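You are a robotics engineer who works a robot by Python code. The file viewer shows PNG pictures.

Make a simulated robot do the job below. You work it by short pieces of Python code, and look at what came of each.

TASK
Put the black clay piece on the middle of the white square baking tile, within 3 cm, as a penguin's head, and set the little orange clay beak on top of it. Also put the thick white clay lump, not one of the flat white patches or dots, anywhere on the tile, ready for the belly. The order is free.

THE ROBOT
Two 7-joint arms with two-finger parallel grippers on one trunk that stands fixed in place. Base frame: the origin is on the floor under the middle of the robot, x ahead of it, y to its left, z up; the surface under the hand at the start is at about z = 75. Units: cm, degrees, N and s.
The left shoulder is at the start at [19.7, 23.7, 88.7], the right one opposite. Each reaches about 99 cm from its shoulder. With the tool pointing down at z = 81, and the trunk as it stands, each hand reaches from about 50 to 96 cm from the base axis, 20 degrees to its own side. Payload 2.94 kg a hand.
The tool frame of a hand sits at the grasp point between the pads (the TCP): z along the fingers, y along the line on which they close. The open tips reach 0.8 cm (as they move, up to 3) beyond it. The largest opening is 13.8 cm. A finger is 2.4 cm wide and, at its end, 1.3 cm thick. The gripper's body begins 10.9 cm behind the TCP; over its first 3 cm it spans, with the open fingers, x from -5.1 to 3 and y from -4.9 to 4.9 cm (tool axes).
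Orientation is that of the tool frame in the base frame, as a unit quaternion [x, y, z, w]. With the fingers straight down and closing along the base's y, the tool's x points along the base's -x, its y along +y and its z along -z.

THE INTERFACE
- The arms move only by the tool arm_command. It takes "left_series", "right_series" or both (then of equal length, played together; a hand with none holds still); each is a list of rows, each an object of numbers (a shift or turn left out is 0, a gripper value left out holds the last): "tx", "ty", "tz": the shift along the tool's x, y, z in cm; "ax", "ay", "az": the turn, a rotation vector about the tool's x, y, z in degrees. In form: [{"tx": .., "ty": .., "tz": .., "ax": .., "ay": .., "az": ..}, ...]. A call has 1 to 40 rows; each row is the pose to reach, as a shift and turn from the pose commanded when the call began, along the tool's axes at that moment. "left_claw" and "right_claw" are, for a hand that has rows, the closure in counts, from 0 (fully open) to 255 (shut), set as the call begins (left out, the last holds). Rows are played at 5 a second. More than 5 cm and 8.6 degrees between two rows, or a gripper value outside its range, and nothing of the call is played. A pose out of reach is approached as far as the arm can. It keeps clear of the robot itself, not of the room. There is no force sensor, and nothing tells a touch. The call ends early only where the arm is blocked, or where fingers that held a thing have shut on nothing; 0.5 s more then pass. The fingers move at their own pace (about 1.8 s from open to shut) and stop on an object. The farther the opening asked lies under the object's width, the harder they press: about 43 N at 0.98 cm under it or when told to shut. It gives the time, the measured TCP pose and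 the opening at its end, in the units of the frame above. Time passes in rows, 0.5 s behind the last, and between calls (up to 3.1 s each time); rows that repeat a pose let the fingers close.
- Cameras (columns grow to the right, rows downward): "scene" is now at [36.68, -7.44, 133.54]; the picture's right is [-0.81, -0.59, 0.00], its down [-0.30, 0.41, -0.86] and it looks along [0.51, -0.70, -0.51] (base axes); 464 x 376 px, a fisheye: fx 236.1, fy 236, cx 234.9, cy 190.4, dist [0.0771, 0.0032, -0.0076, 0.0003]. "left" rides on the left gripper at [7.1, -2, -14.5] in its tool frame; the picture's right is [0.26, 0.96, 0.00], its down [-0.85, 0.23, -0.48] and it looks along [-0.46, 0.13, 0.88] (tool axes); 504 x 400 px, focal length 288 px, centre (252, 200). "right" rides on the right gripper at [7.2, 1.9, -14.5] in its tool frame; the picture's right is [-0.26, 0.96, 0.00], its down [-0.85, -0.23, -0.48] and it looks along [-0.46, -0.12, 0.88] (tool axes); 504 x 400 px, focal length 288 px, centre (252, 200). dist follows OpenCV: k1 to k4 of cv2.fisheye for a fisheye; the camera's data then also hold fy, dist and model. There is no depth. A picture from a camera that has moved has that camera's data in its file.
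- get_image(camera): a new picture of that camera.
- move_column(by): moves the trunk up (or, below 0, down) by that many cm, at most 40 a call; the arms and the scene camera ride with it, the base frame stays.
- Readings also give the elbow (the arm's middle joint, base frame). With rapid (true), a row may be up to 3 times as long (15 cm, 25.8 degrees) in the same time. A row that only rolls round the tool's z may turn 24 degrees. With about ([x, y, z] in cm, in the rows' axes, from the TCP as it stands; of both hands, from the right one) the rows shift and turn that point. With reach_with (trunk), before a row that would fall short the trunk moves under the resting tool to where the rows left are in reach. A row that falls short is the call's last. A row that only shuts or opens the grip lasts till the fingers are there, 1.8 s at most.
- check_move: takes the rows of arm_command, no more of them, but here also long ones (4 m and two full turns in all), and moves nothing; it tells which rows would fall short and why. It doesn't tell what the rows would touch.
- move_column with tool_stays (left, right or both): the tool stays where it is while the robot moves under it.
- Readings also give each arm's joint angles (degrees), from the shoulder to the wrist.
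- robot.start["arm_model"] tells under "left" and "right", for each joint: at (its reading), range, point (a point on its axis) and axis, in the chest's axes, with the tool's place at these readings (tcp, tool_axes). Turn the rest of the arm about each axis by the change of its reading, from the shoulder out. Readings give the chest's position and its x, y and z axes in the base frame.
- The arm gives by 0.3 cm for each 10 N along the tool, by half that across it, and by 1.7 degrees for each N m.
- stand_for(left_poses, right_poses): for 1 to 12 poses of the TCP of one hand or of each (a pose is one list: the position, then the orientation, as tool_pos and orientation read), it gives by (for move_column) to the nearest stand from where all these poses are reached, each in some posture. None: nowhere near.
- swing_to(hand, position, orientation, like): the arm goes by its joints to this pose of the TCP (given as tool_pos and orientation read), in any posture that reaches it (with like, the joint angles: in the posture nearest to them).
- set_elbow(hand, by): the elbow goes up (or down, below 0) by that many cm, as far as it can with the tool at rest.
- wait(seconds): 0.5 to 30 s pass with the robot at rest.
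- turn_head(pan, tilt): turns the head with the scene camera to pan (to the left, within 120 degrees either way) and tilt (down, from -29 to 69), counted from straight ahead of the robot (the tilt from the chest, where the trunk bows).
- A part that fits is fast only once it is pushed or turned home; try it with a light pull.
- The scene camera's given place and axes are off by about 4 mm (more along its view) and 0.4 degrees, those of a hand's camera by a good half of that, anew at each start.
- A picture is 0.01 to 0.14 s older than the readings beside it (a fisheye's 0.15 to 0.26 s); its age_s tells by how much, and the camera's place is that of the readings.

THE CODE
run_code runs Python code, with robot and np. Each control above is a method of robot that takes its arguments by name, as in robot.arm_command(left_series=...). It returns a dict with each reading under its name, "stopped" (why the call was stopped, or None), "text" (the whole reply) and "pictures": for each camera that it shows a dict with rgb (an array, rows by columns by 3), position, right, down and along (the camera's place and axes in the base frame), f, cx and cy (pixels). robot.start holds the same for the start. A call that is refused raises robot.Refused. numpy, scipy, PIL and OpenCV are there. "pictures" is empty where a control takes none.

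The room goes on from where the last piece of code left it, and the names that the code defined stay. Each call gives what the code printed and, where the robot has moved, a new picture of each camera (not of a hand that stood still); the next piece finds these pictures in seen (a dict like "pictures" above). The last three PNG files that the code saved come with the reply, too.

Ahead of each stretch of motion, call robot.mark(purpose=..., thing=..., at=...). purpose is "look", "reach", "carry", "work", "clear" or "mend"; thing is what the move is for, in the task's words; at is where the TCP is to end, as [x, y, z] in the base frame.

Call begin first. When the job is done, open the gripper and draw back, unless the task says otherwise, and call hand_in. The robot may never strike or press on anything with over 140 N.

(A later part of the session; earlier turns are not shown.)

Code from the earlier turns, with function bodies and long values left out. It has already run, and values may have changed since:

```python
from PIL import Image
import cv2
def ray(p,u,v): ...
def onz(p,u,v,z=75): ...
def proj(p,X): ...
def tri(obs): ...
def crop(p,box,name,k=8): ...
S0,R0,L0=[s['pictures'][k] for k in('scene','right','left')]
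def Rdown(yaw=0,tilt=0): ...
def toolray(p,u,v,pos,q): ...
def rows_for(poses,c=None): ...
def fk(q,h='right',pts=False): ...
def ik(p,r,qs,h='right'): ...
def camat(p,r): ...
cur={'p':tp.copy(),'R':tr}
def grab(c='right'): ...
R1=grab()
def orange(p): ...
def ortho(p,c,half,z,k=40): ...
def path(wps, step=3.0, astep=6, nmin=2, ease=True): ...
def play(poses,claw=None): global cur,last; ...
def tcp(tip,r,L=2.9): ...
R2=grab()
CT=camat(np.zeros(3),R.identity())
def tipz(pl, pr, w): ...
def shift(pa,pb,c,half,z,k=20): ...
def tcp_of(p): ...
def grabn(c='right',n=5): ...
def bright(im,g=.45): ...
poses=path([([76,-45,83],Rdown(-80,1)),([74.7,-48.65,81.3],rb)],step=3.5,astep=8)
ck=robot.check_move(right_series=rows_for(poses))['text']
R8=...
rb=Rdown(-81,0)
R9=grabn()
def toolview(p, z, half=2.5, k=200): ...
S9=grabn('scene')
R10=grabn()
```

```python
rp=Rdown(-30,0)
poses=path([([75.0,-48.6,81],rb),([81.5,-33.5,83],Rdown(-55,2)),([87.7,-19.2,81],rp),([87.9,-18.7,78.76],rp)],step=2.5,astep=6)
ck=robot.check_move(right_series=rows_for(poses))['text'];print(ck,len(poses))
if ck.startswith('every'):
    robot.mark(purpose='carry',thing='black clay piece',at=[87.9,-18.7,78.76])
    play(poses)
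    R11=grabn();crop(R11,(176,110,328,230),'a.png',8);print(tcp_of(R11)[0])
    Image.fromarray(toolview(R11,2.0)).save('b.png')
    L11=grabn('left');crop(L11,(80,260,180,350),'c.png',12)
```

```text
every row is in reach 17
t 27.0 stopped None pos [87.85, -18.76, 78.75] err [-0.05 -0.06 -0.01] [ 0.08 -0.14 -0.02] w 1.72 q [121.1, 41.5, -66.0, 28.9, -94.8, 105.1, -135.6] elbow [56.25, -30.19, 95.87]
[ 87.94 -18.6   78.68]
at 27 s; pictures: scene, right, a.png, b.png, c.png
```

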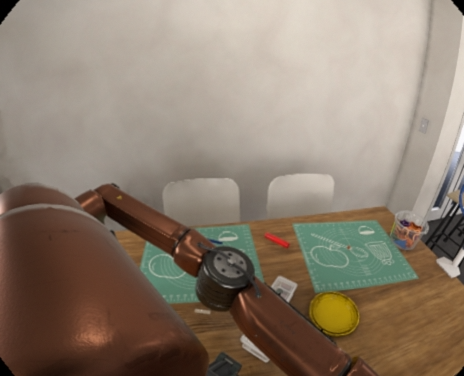

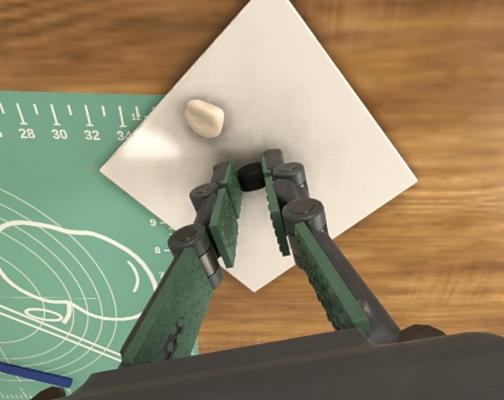

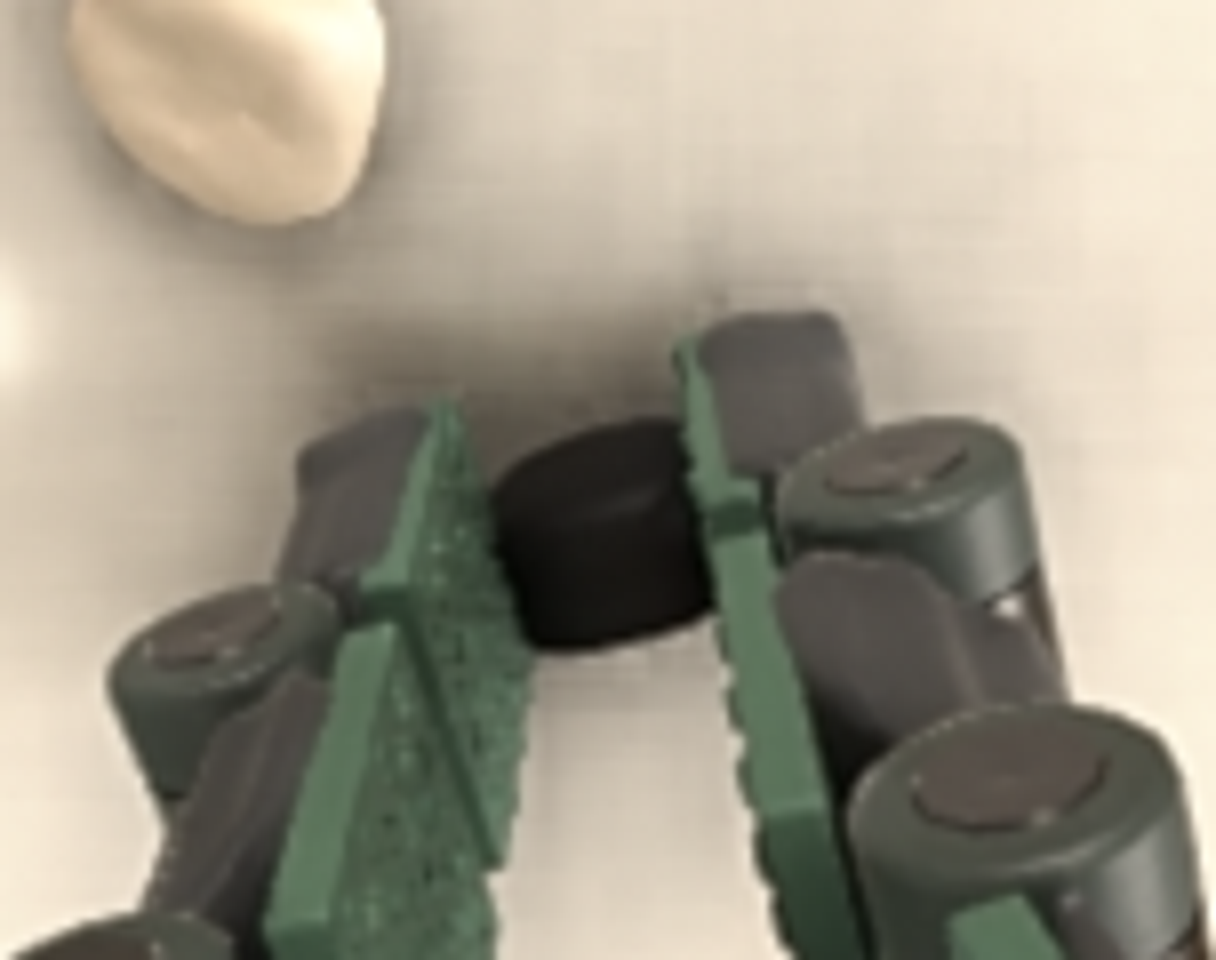

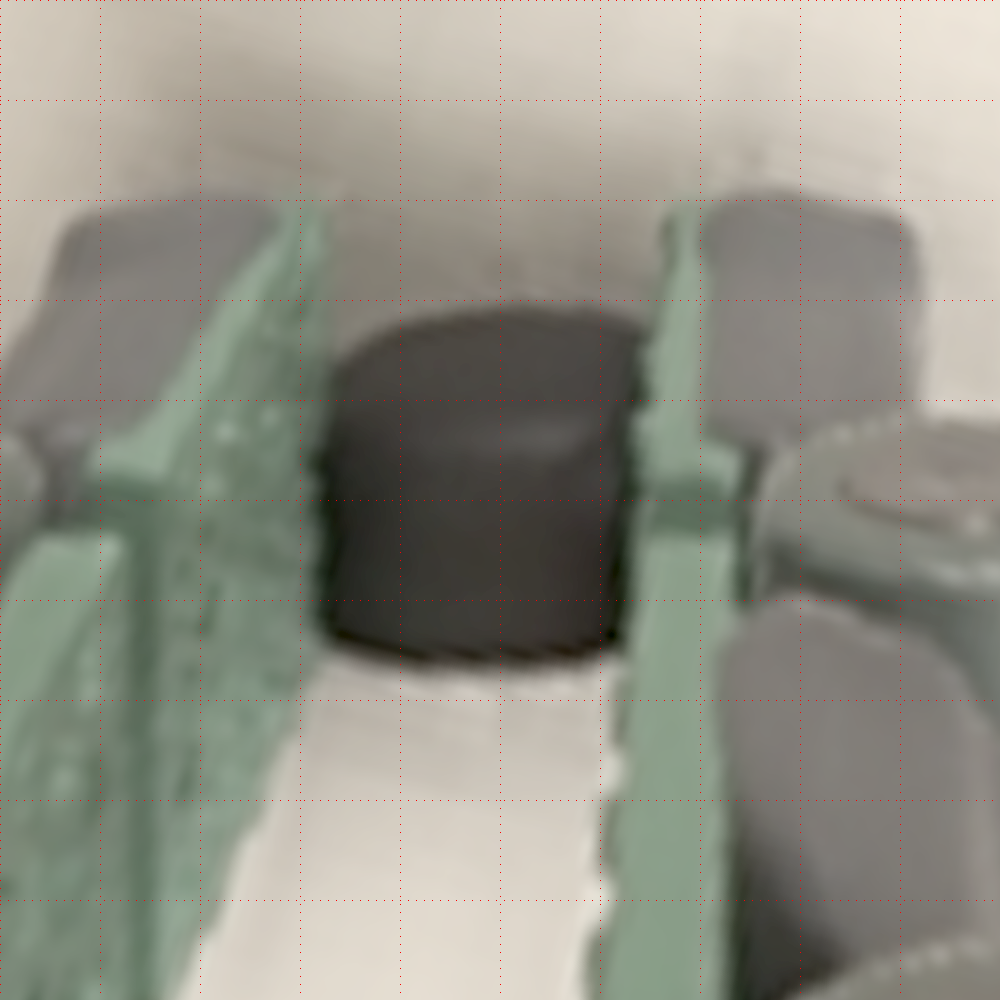

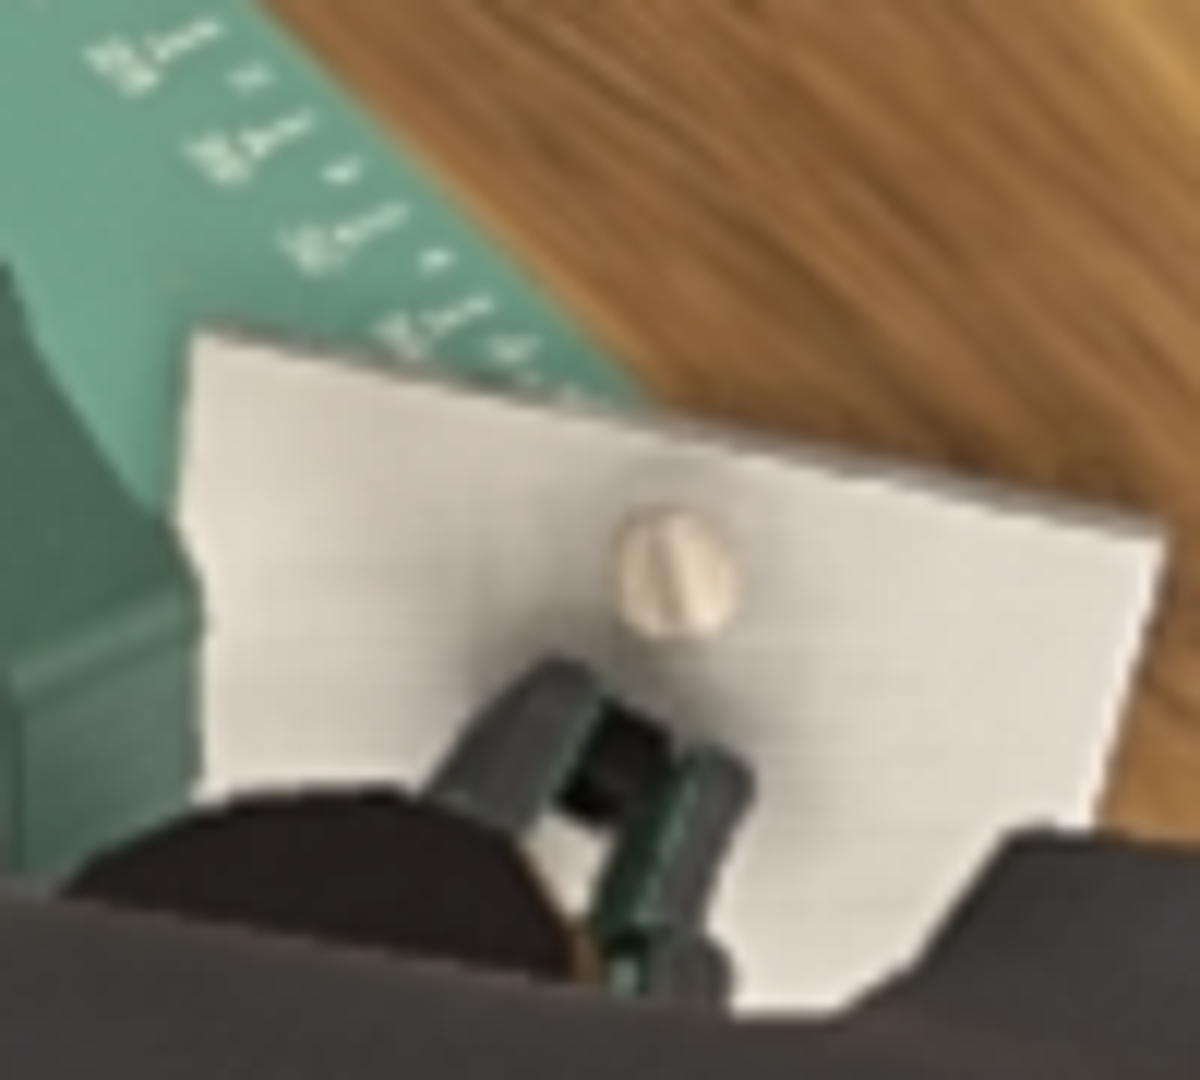

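```python
robot.mark(purpose='clear',thing='black clay piece',at=[87.8,-18.7,81.6])
play([(cur['p'],rp),([87.9,-18.7,79.2],rp),([87.9,-18.7,80.3],rp),([87.8,-18.7,81.6],rp)],claw=206)
R12=grabn();crop(R12,(176,80,328,200),'a.png',8);print(tcp_of(R12)[0])
L12=grabn('left');crop(L12,(80,260,180,350),'b.png',12)
S12=grabn('scene',8);crop(S12,(318,225,378,270),'c.png',20)
P=[([80,-35,86],Rdown(-40,0)),([60,-65,87],Rdown(-60,0)),([37.1,-78.5,81.5],Rdown(-70,0)),([37.1,-78.5,78.1],Rdown(-70,0))]
print(robot.check_move(right_series=rows_for(P))['text'])
```

```text
t 28.5 stopped None pos [87.77, -18.85, 81.55] err [-0.03 -0.15 -0.05] [ 0.11 -0.03 -0.02] w 2.6 q [124.0, 40.5, -66.4, 25.4, -95.1, 107.1, -137.4] elbow [56.01, -29.51, 97.08]
[ 87.72 -18.56  81.49]
every row is in reach
at 29 s; pictures: scene, right, a.png, b.png, c.png
```

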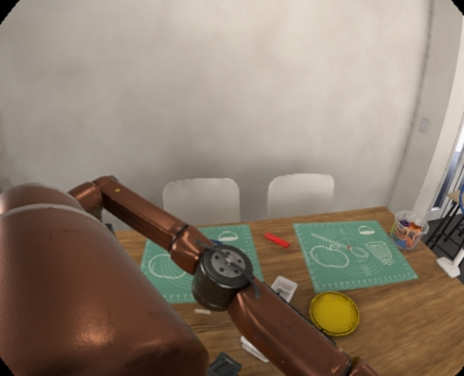

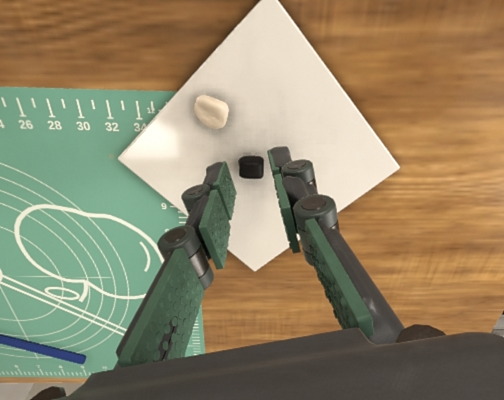

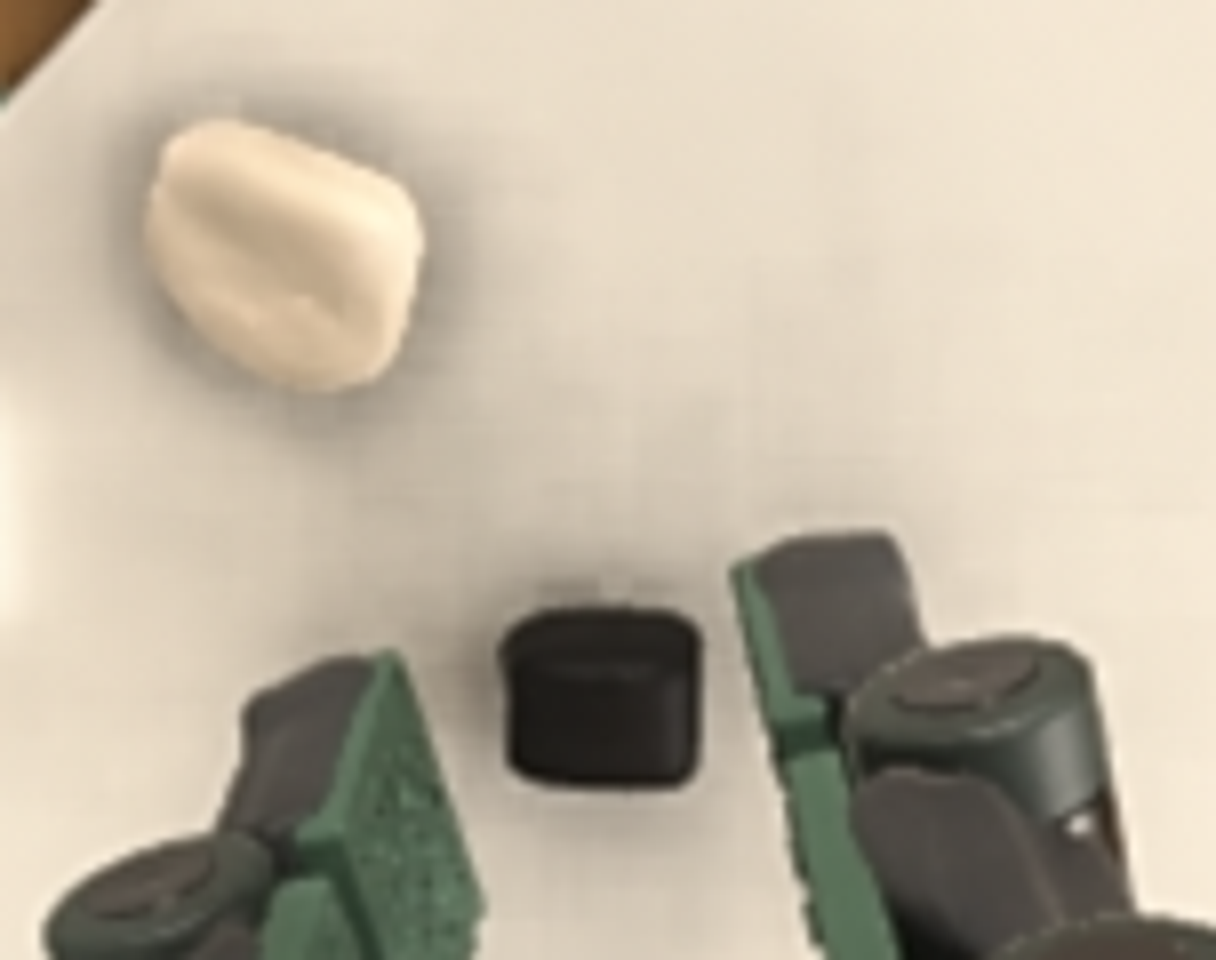

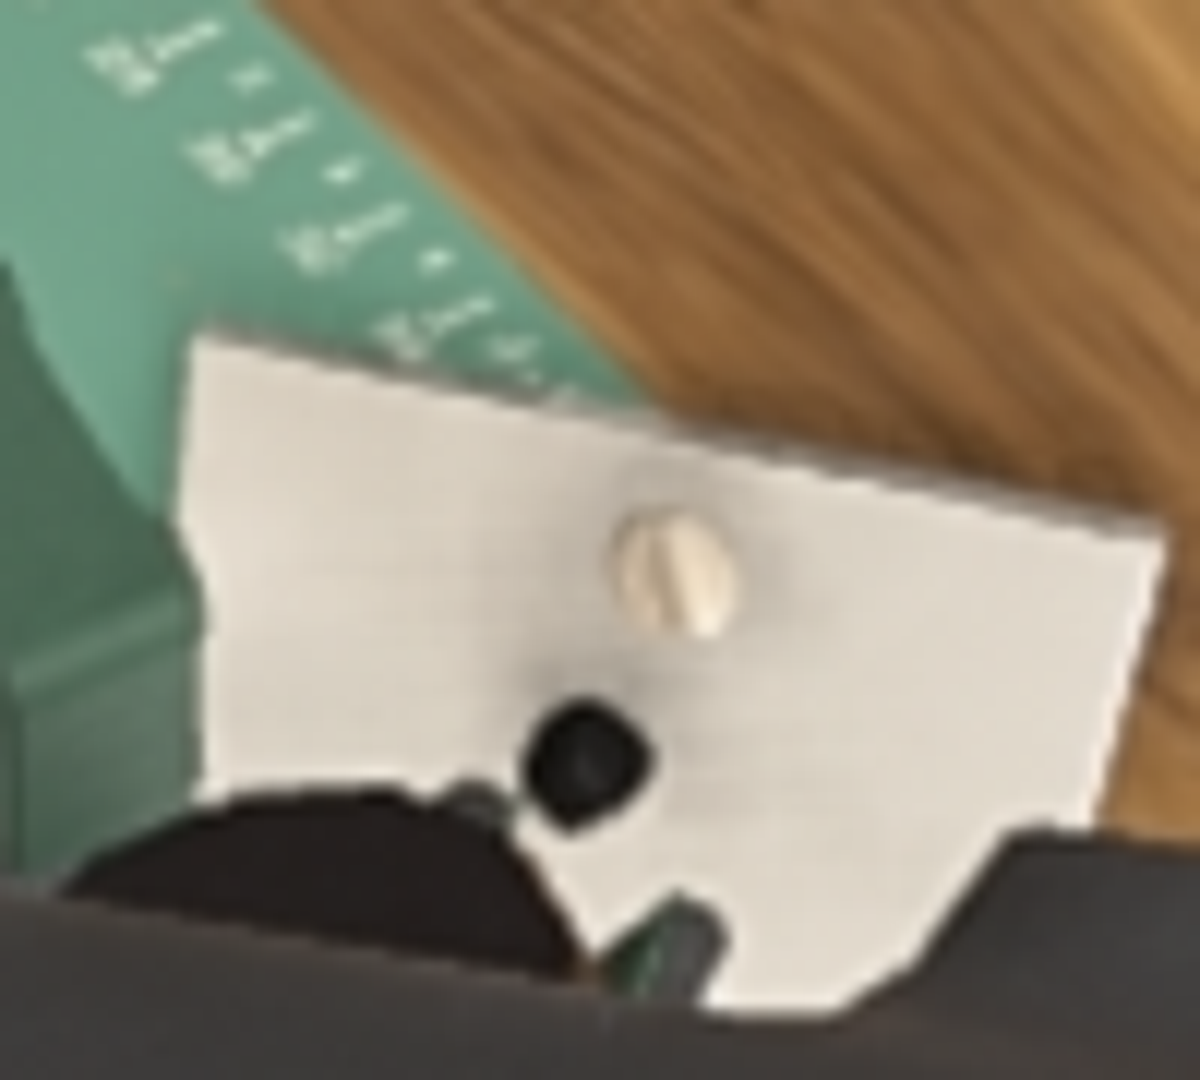

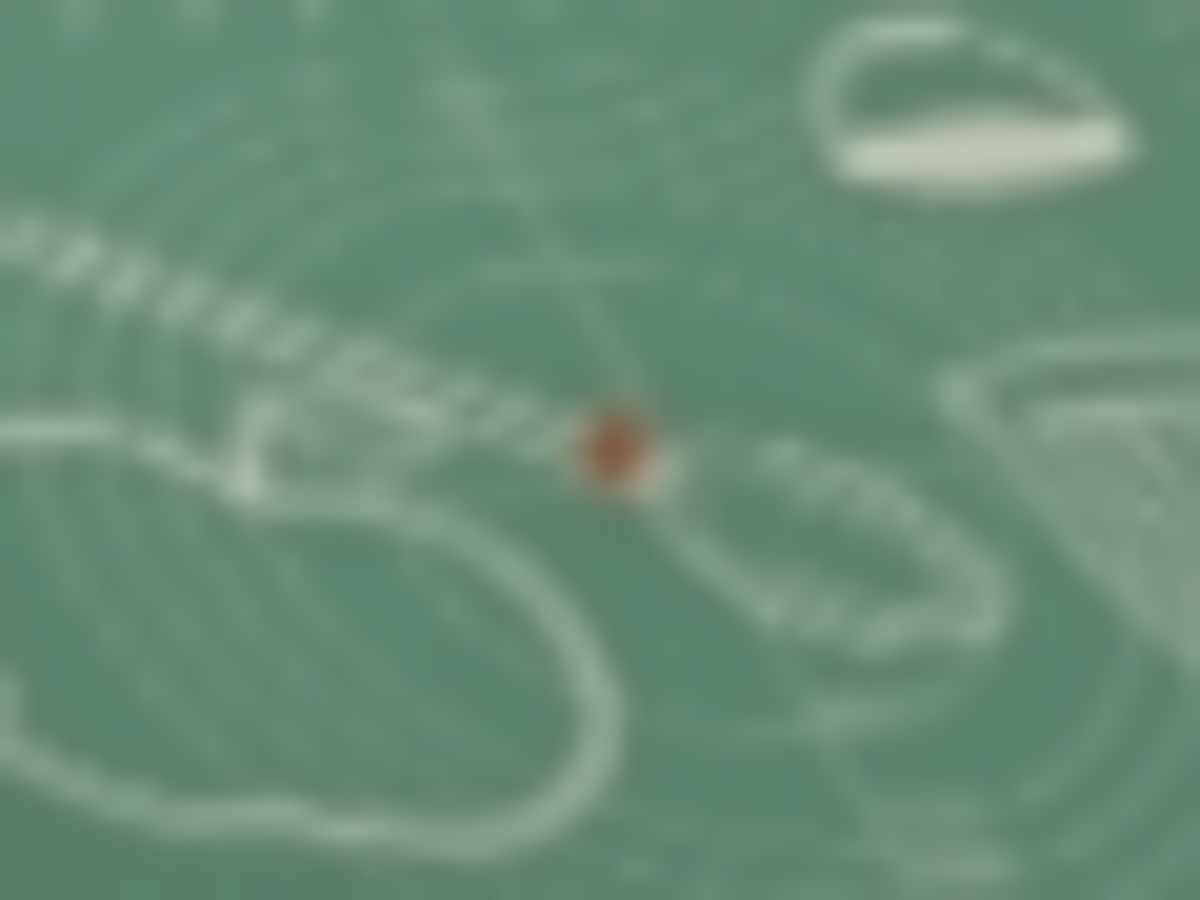

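```python
B=onz(S12,318+615/20,225+450/20,75.9);print(B)
rk=Rdown(-75,0)
poses=path([([80,-38,84.5],Rdown(-40,0)),([62,-64,85],Rdown(-58,0)),([41,-76.8,83.5],Rdown(-73,0)),([B[0],B[1],81.8],rk)],step=4.0,astep=6)
ck=robot.check_move(right_series=rows_for(poses))['text'];print(ck,len(poses))
if ck.startswith('every'):
    robot.mark(purpose='reach',thing='little orange clay beak',at=[float(B[0]),float(B[1]),78.2])
    play(poses)
    R13=grabn();crop(R13,(176,80,328,200),'a.png',8);print(tcp_of(R13)[0])
    Image.fromarray(toolview(R13,5.8)).save('b.png')
```

```text
[ 37.07 -78.16  75.9 ]
every row is in reach 23
t 33.7 stopped None pos [37.1, -78.31, 82.01] err [ 0.03 -0.15  0.21] [ 0.27 -0.21  0.21] w 2.6 q [105.8, 135.2, -82.6, 66.5, -74.8, 102.4, -147.7] elbow [9.67, -58.03, 99.5]
[ 37.2  -78.28  81.96]
at 34 s; pictures: scene, right, a.png, b.png
```

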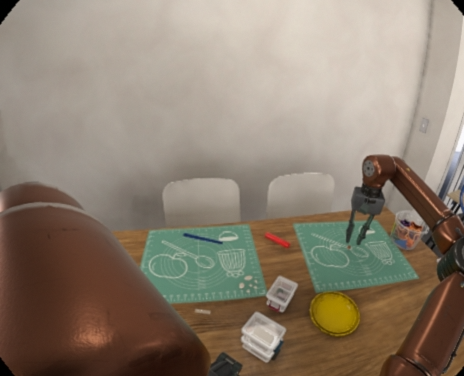

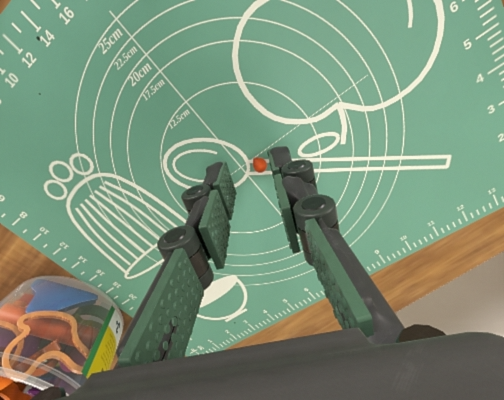

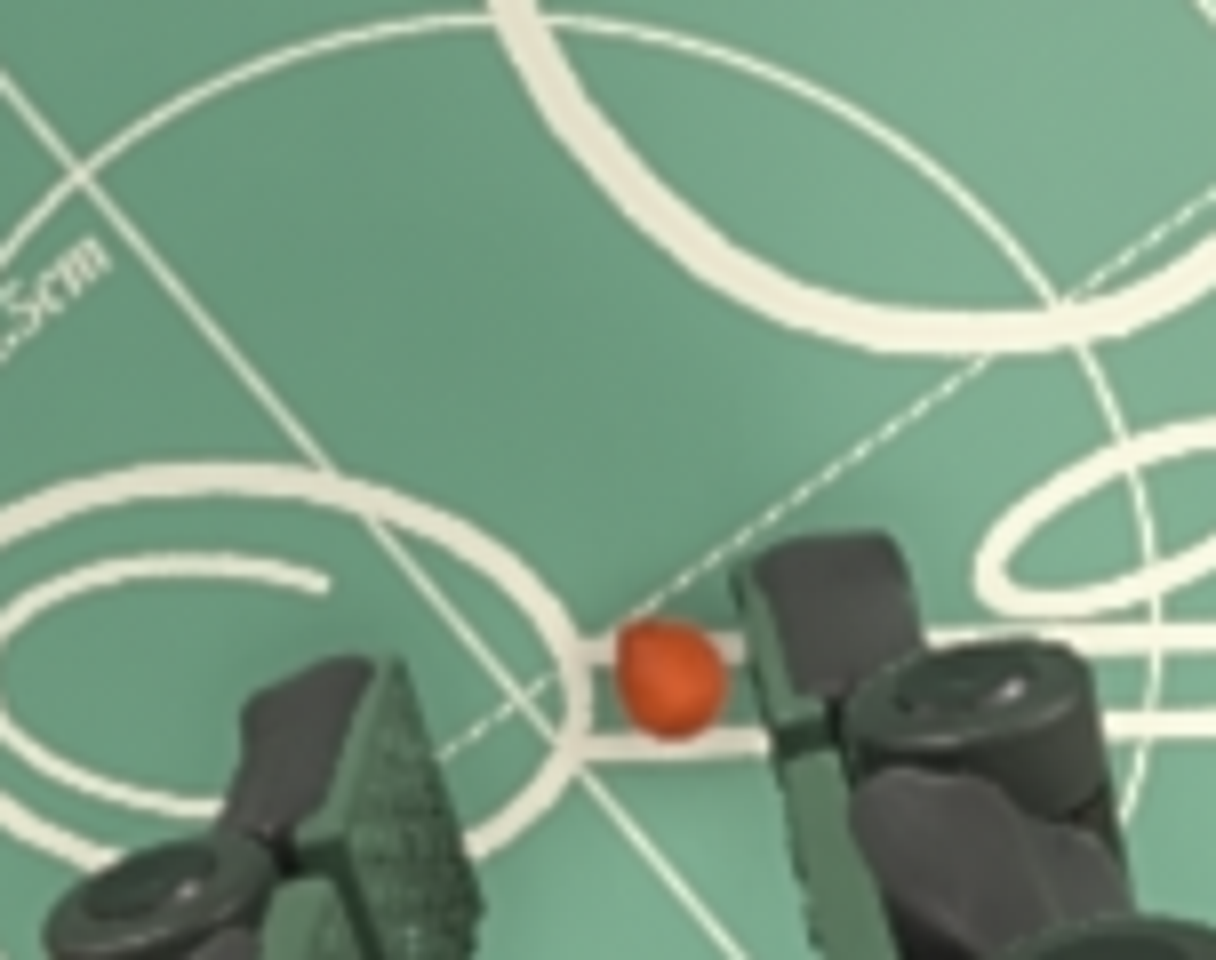

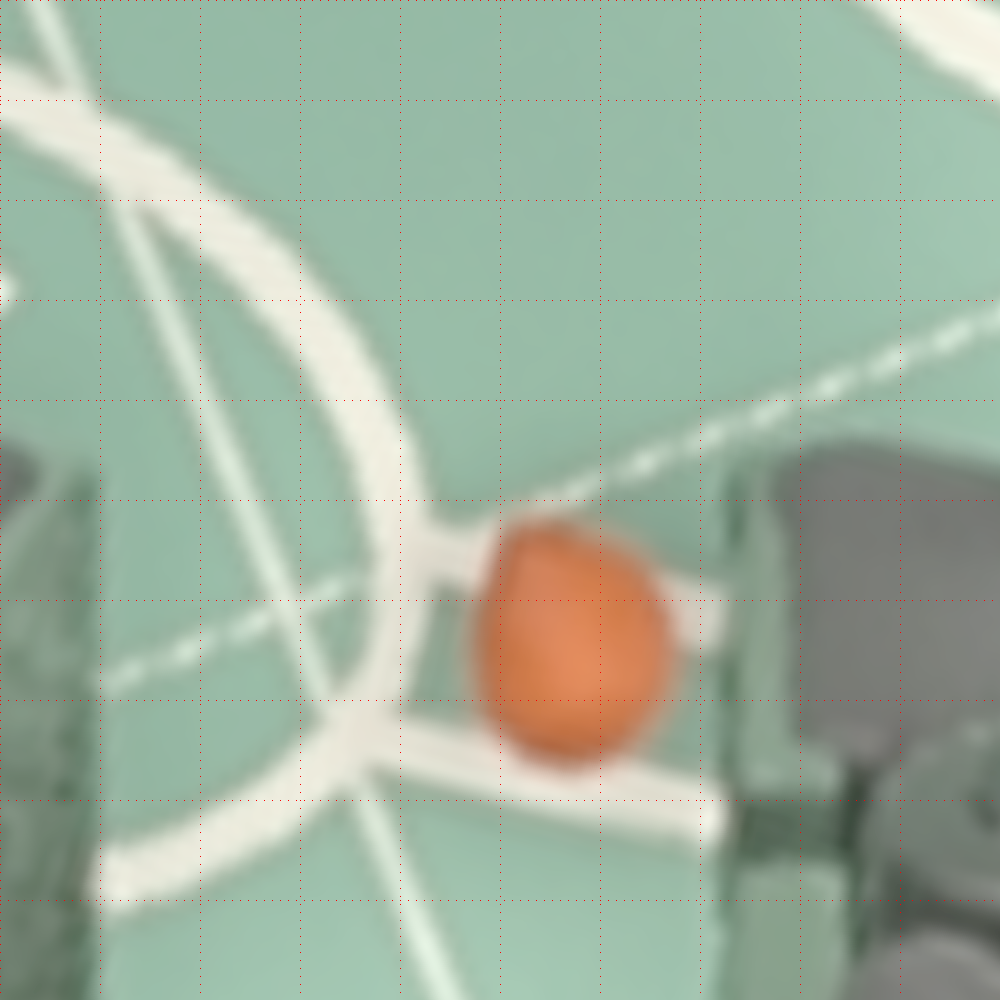

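```python
def reg(pa,ca,pb,cb,z=75.6,half=14,k=25):
    a=ortho(pa,ca,half,z,k);b=ortho(pb,cb,half,z,k)
    sf=cv2.SIFT_create();ka,da=sf.detectAndCompute(a[...,0],None);kb,db=sf.detectAndCompute(b[...,0],None)
    m=[x for x,y in cv2.BFMatcher().knnMatch(da,db,k=2) if x.distance<.8*y.distance]
    A=np.float32([ka[x.queryIdx].pt for x in m]);Bb=np.float32([kb[x.trainIdx].pt for x in m])
    M,inl=cv2.estimateAffinePartial2D(A,Bb,ransacReprojThreshold=2.5)
    return np.hypot(M[0,0],M[0,1]),np.degrees(np.arctan2(M[1,0],M[0,0])),int(inl.sum()),a,b
for n,p in dict(R1=R1,R2=R2,R8=R8,R9=R9).items():
    o=reg(p,(78.5,-44.3),R13,(37,-78.5));print(n,o[:3])
print('R8->R9',reg(R8,(78.5,-44.3),R9,(78.5,-44.3))[:3],'R1->R9',reg(R1,(78.5,-44.3),R9,(78.5,-44.3))[:3])
Image.fromarray(np.hstack(o[3:])).save('a.png')
print(onz(R13,176+672/8,80+680/8,76.05))
```

```text
R1 (np.float64(1.0040760100648836), np.float64(5.788016644325002), 136)
R2 (np.float64(1.004024661828488), np.float64(5.867757303103104), 127)
R8 (np.float64(1.0025750008111045), np.float64(5.9320373083964455), 130)
R9 (np.float64(1.0084416961307157), np.float64(5.84444245982284), 88)
R8->R9 (np.float64(0.9940981166270608), np.float64(0.1379453528883194), 251) R1->R9 (np.float64(0.9970542129266218), np.float64(0.006139606688126944), 82)
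[ 37.75 -78.93  76.05]
at 34 s; pictures: a.png
```

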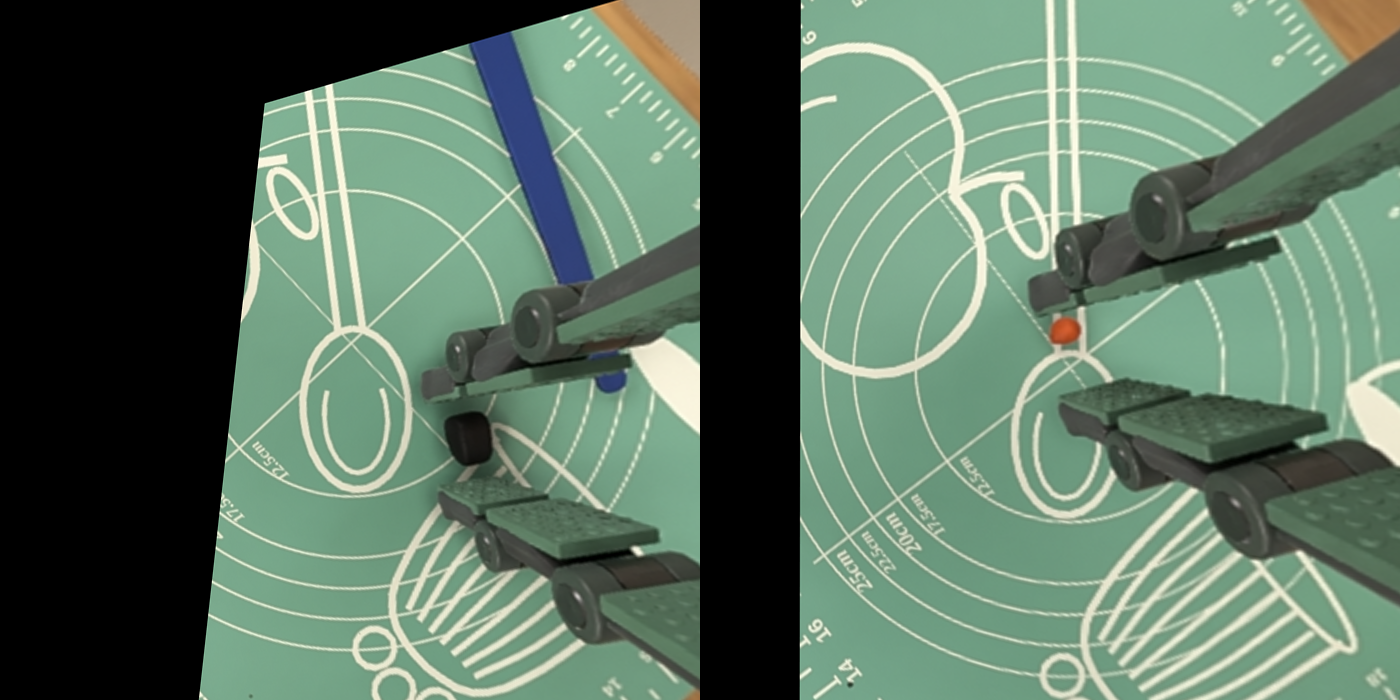

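```python
rk=Rdown(-62,0)
poses=path([([37.62,-78.8,80],Rdown(-64,0)),([37.67,-78.85,78.15],rk)],step=1.5)
ck=robot.check_move(right_series=rows_for(poses))['text'];print(ck,len(poses))
if ck.startswith('every'):
    robot.mark(purpose='reach',thing='little orange clay beak',at=[37.67,-78.85,78.15])
    play(poses,claw=216)
    R14=grabn();crop(R14,(176,110,328,230),'a.png',8);print(tcp_of(R14)[0])
    Image.fromarray(toolview(R14,2.2)).save('b.png')
    print(reg(R13,(37,-78.5),R14,(37,-78.5))[:3],reg(R9,(78.5,-44.3),R14,(37,-78.5))[:3])
```

```text
every row is in reach 6
t 35.3 stopped None pos [37.77, -78.85, 78.18] err [ 0.1  -0.    0.03] [-0.26  0.02 -0.01] w 2.14 q [107.0, 134.9, -89.0, 68.3, -73.7, 96.8, -160.1] elbow [9.94, -58.31, 98.74]
[ 37.83 -78.88  78.19]
(np.float64(1.0015939858917744), np.float64(-0.1390227915862097), 190) (np.float64(1.0097233580003415), np.float64(5.624130253785006), 115)
at 35 s; pictures: scene, right, a.png, b.png
```

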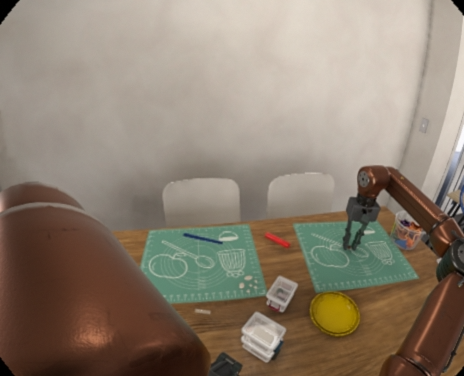

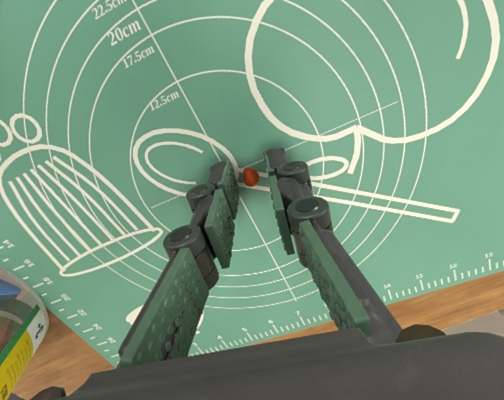

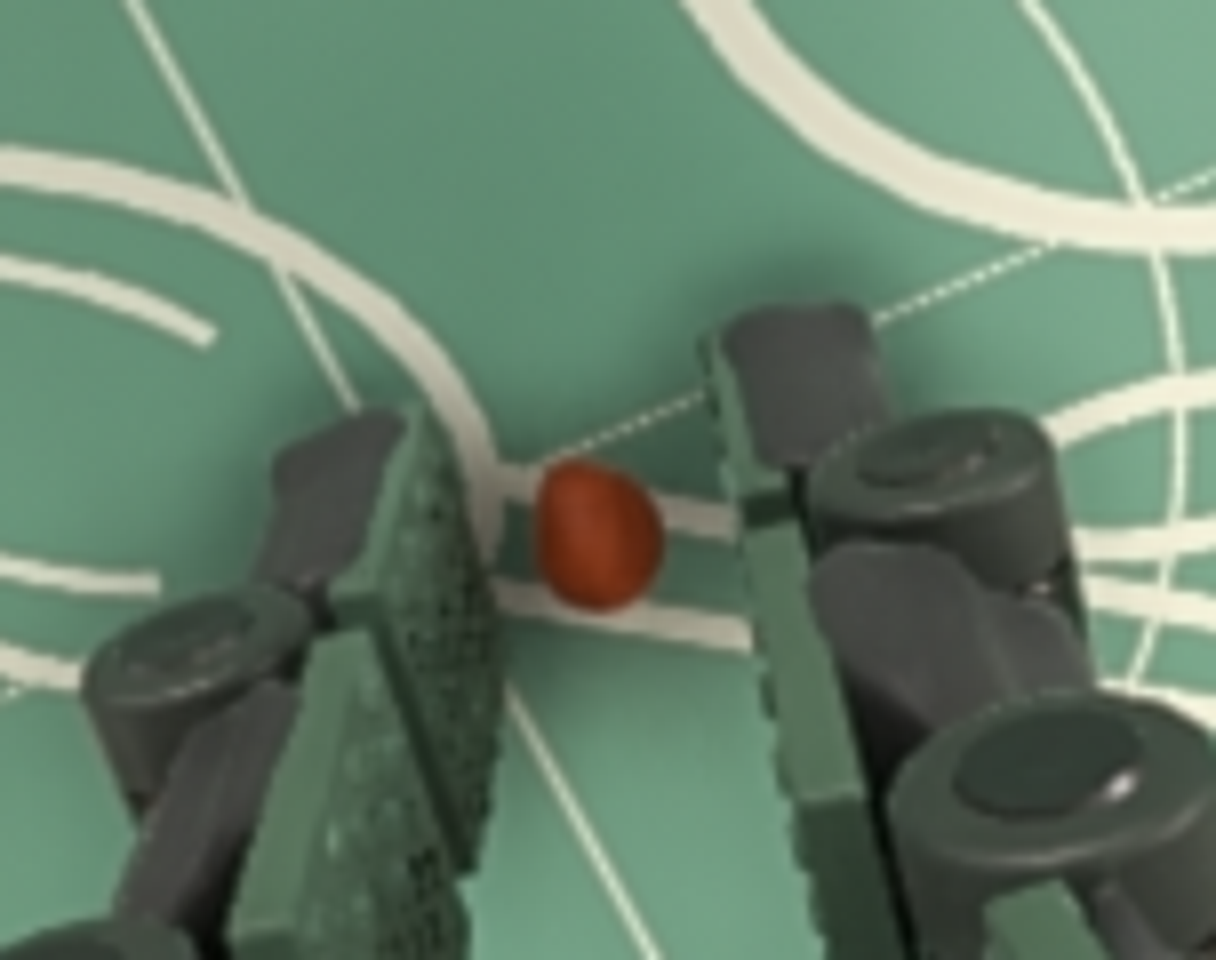

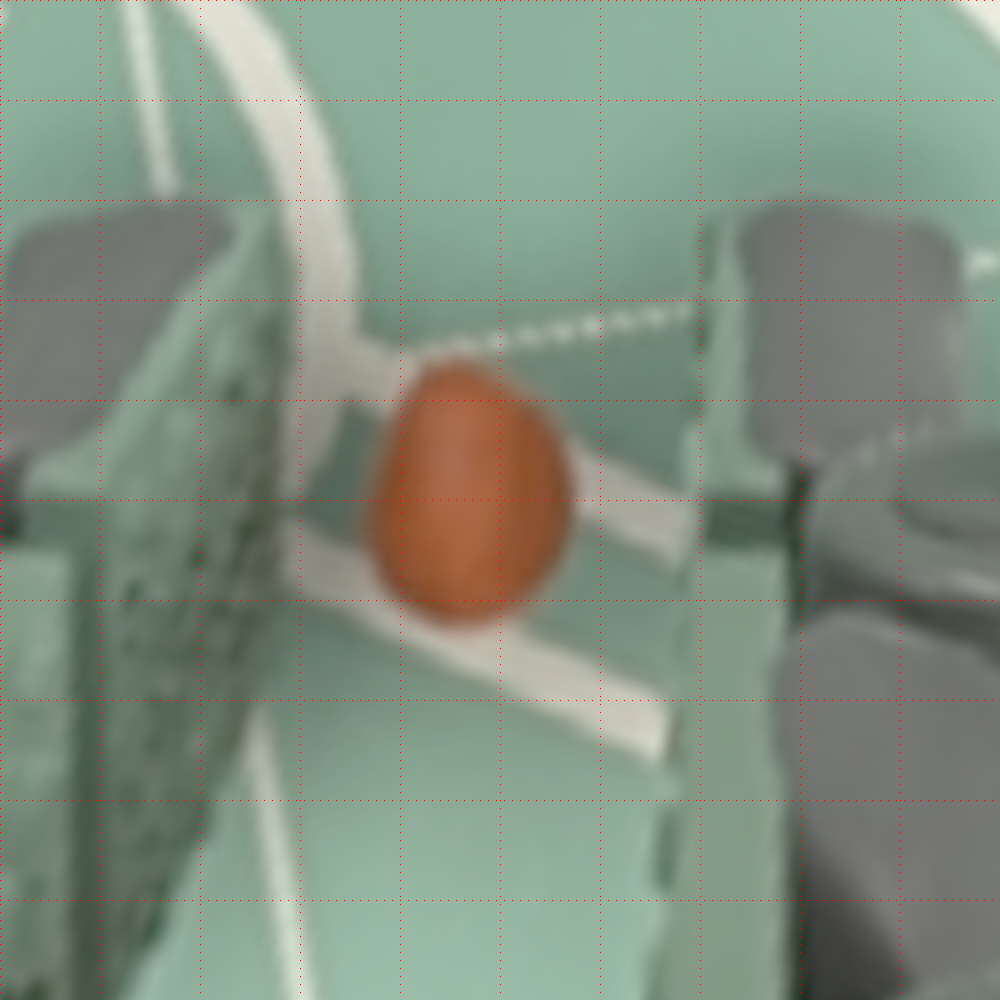

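```python
play([(cur['p'],rk)],claw=239)
R15=grabn();crop(R15,(176,110,328,230),'a.png',8);print(tcp_of(R15)[0])
Image.fromarray(toolview(R15,2.2)).save('b.png')
Image.fromarray(np.hstack([bright(ortho(p,(88,-18.8),2.5,77.2,140)) for p in(R11,R12)])).save('c.png')
# head geometry from the earlier views
print('ridge',tri([(R1,62+295/20,156+280/20),(R9,176+520/8,110+535/8)]),tri([(R1,62+520/20,156+540/20),(R9,176+688/8,110+482/8)]))
print('mat pt',tri([(R1,62+405/20,156+210/20),(R9,176+512/8,110+468/8)]))
```

```text
t 35.9 stopped None pos [37.74, -78.82, 78.21] err [0.07 0.03 0.06] [-0.26  0.02 -0.01] w 0.85 q [107.0, 135.0, -89.0, 68.4, -73.7, 96.8, -160.0] elbow [10.05, -58.35, 98.74]
[ 37.8  -78.83  78.23]
ridge (array([ 74.15, -48.99,  75.69]), [0.07, 0.07]) (array([ 75.57, -48.38,  76.37]), [0.06, 0.06])
mat pt (array([ 74.13, -48.55,  75.26]), [0.05, 0.05])
at 36 s; pictures: scene, right, a.png, b.png, c.png
```

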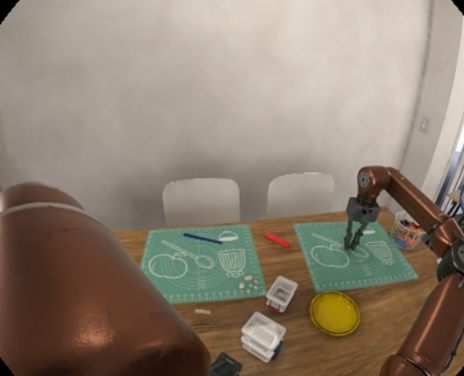

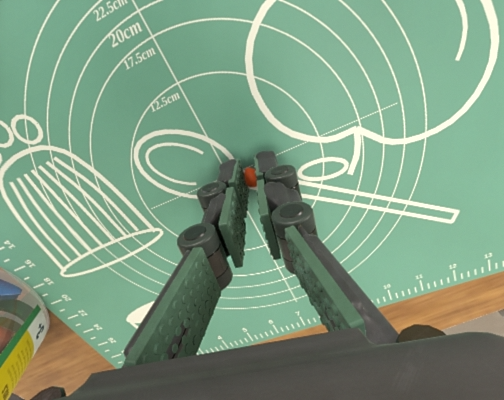

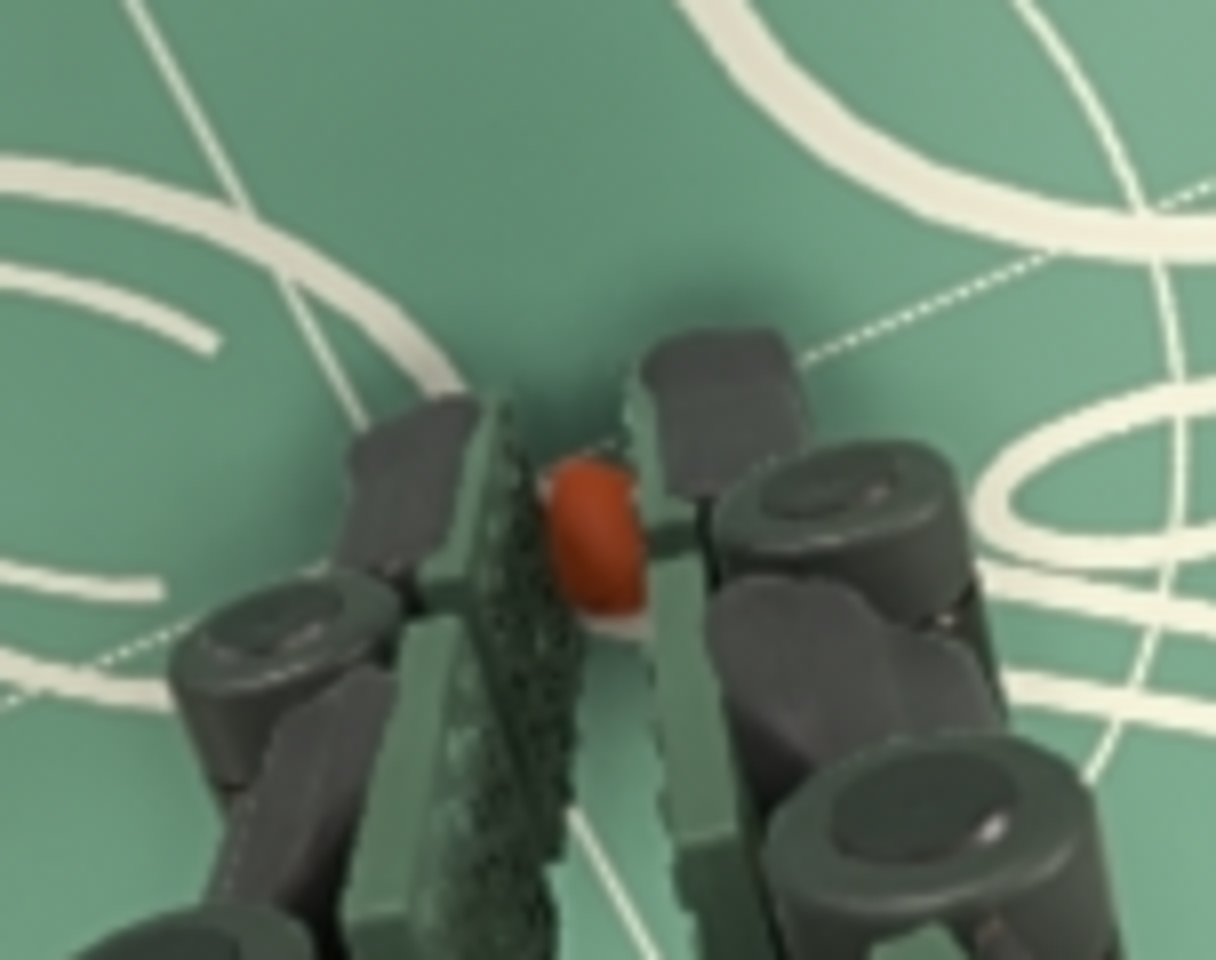

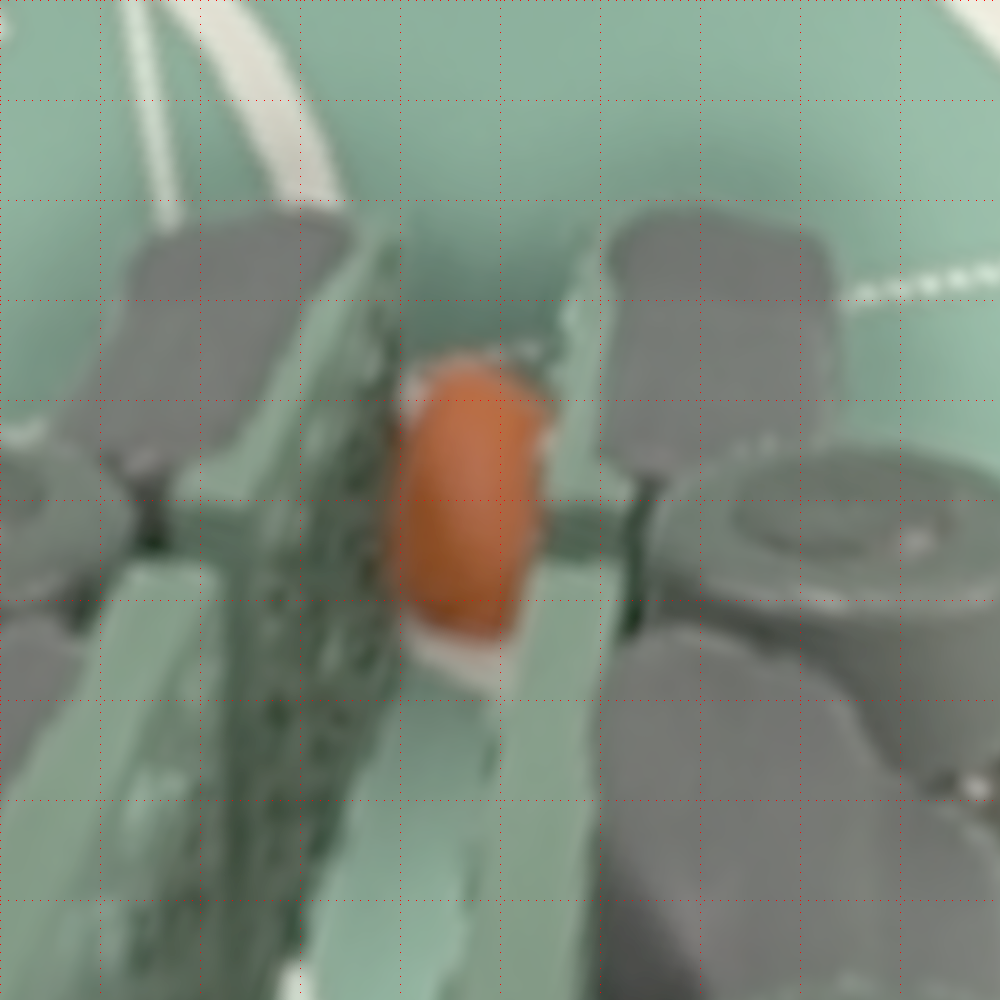

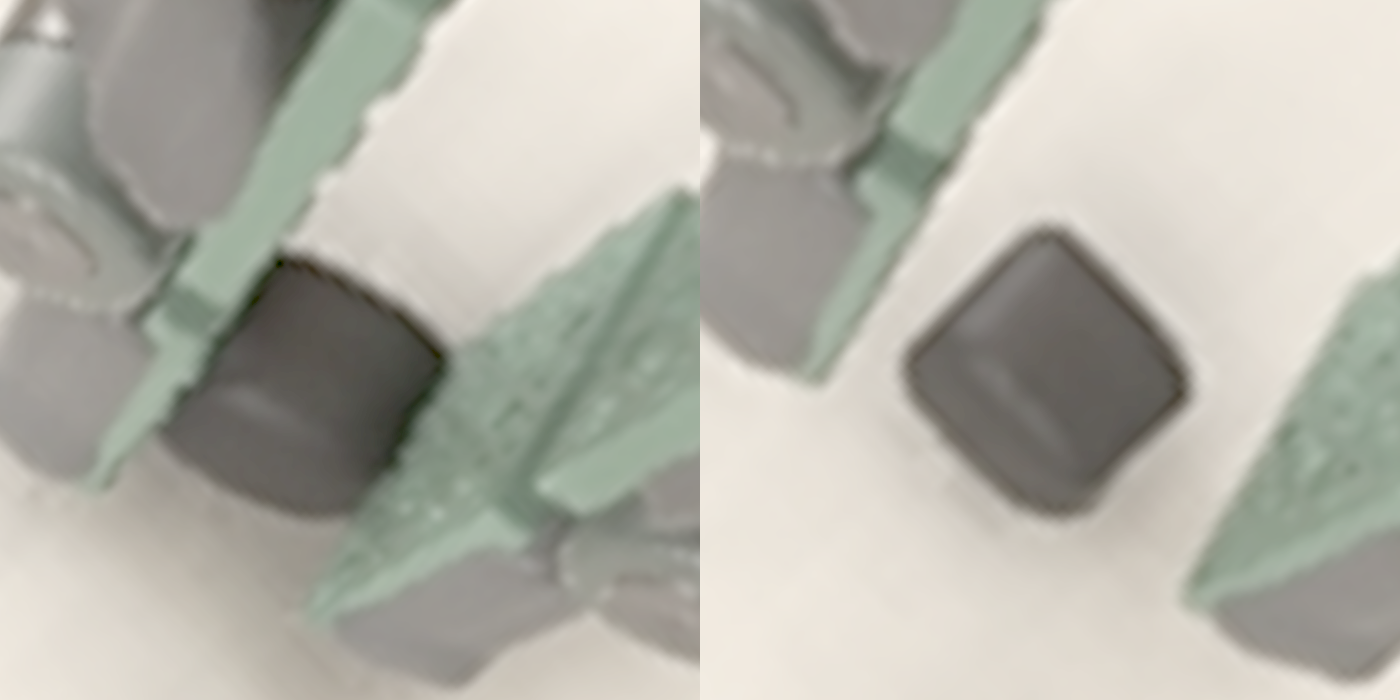

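```python
robot.mark(purpose='carry',thing='little orange clay beak',at=[88.0,-19.0,79.9])
play(path([([37.8,-78.8,80.5],rk),([40,-77.6,83],rk)],step=1.8))
R16=grabn();crop(R16,(176,110,328,230),'a.png',8);print(tcp_of(R16)[0])
Image.fromarray(toolview(R16,2.2)).save('b.png')
```

```text
t 37.6 stopped None pos [40.0, -77.61, 83.02] err [ 0.   -0.01  0.02] [-0.29  0.18 -0.26] w 0.85 q [105.4, 131.4, -79.5, 64.8, -76.3, 104.1, -158.0] elbow [12.0, -58.49, 99.52]
[ 40.11 -77.65  83.06]
at 38 s; pictures: scene, right, a.png, b.png
```

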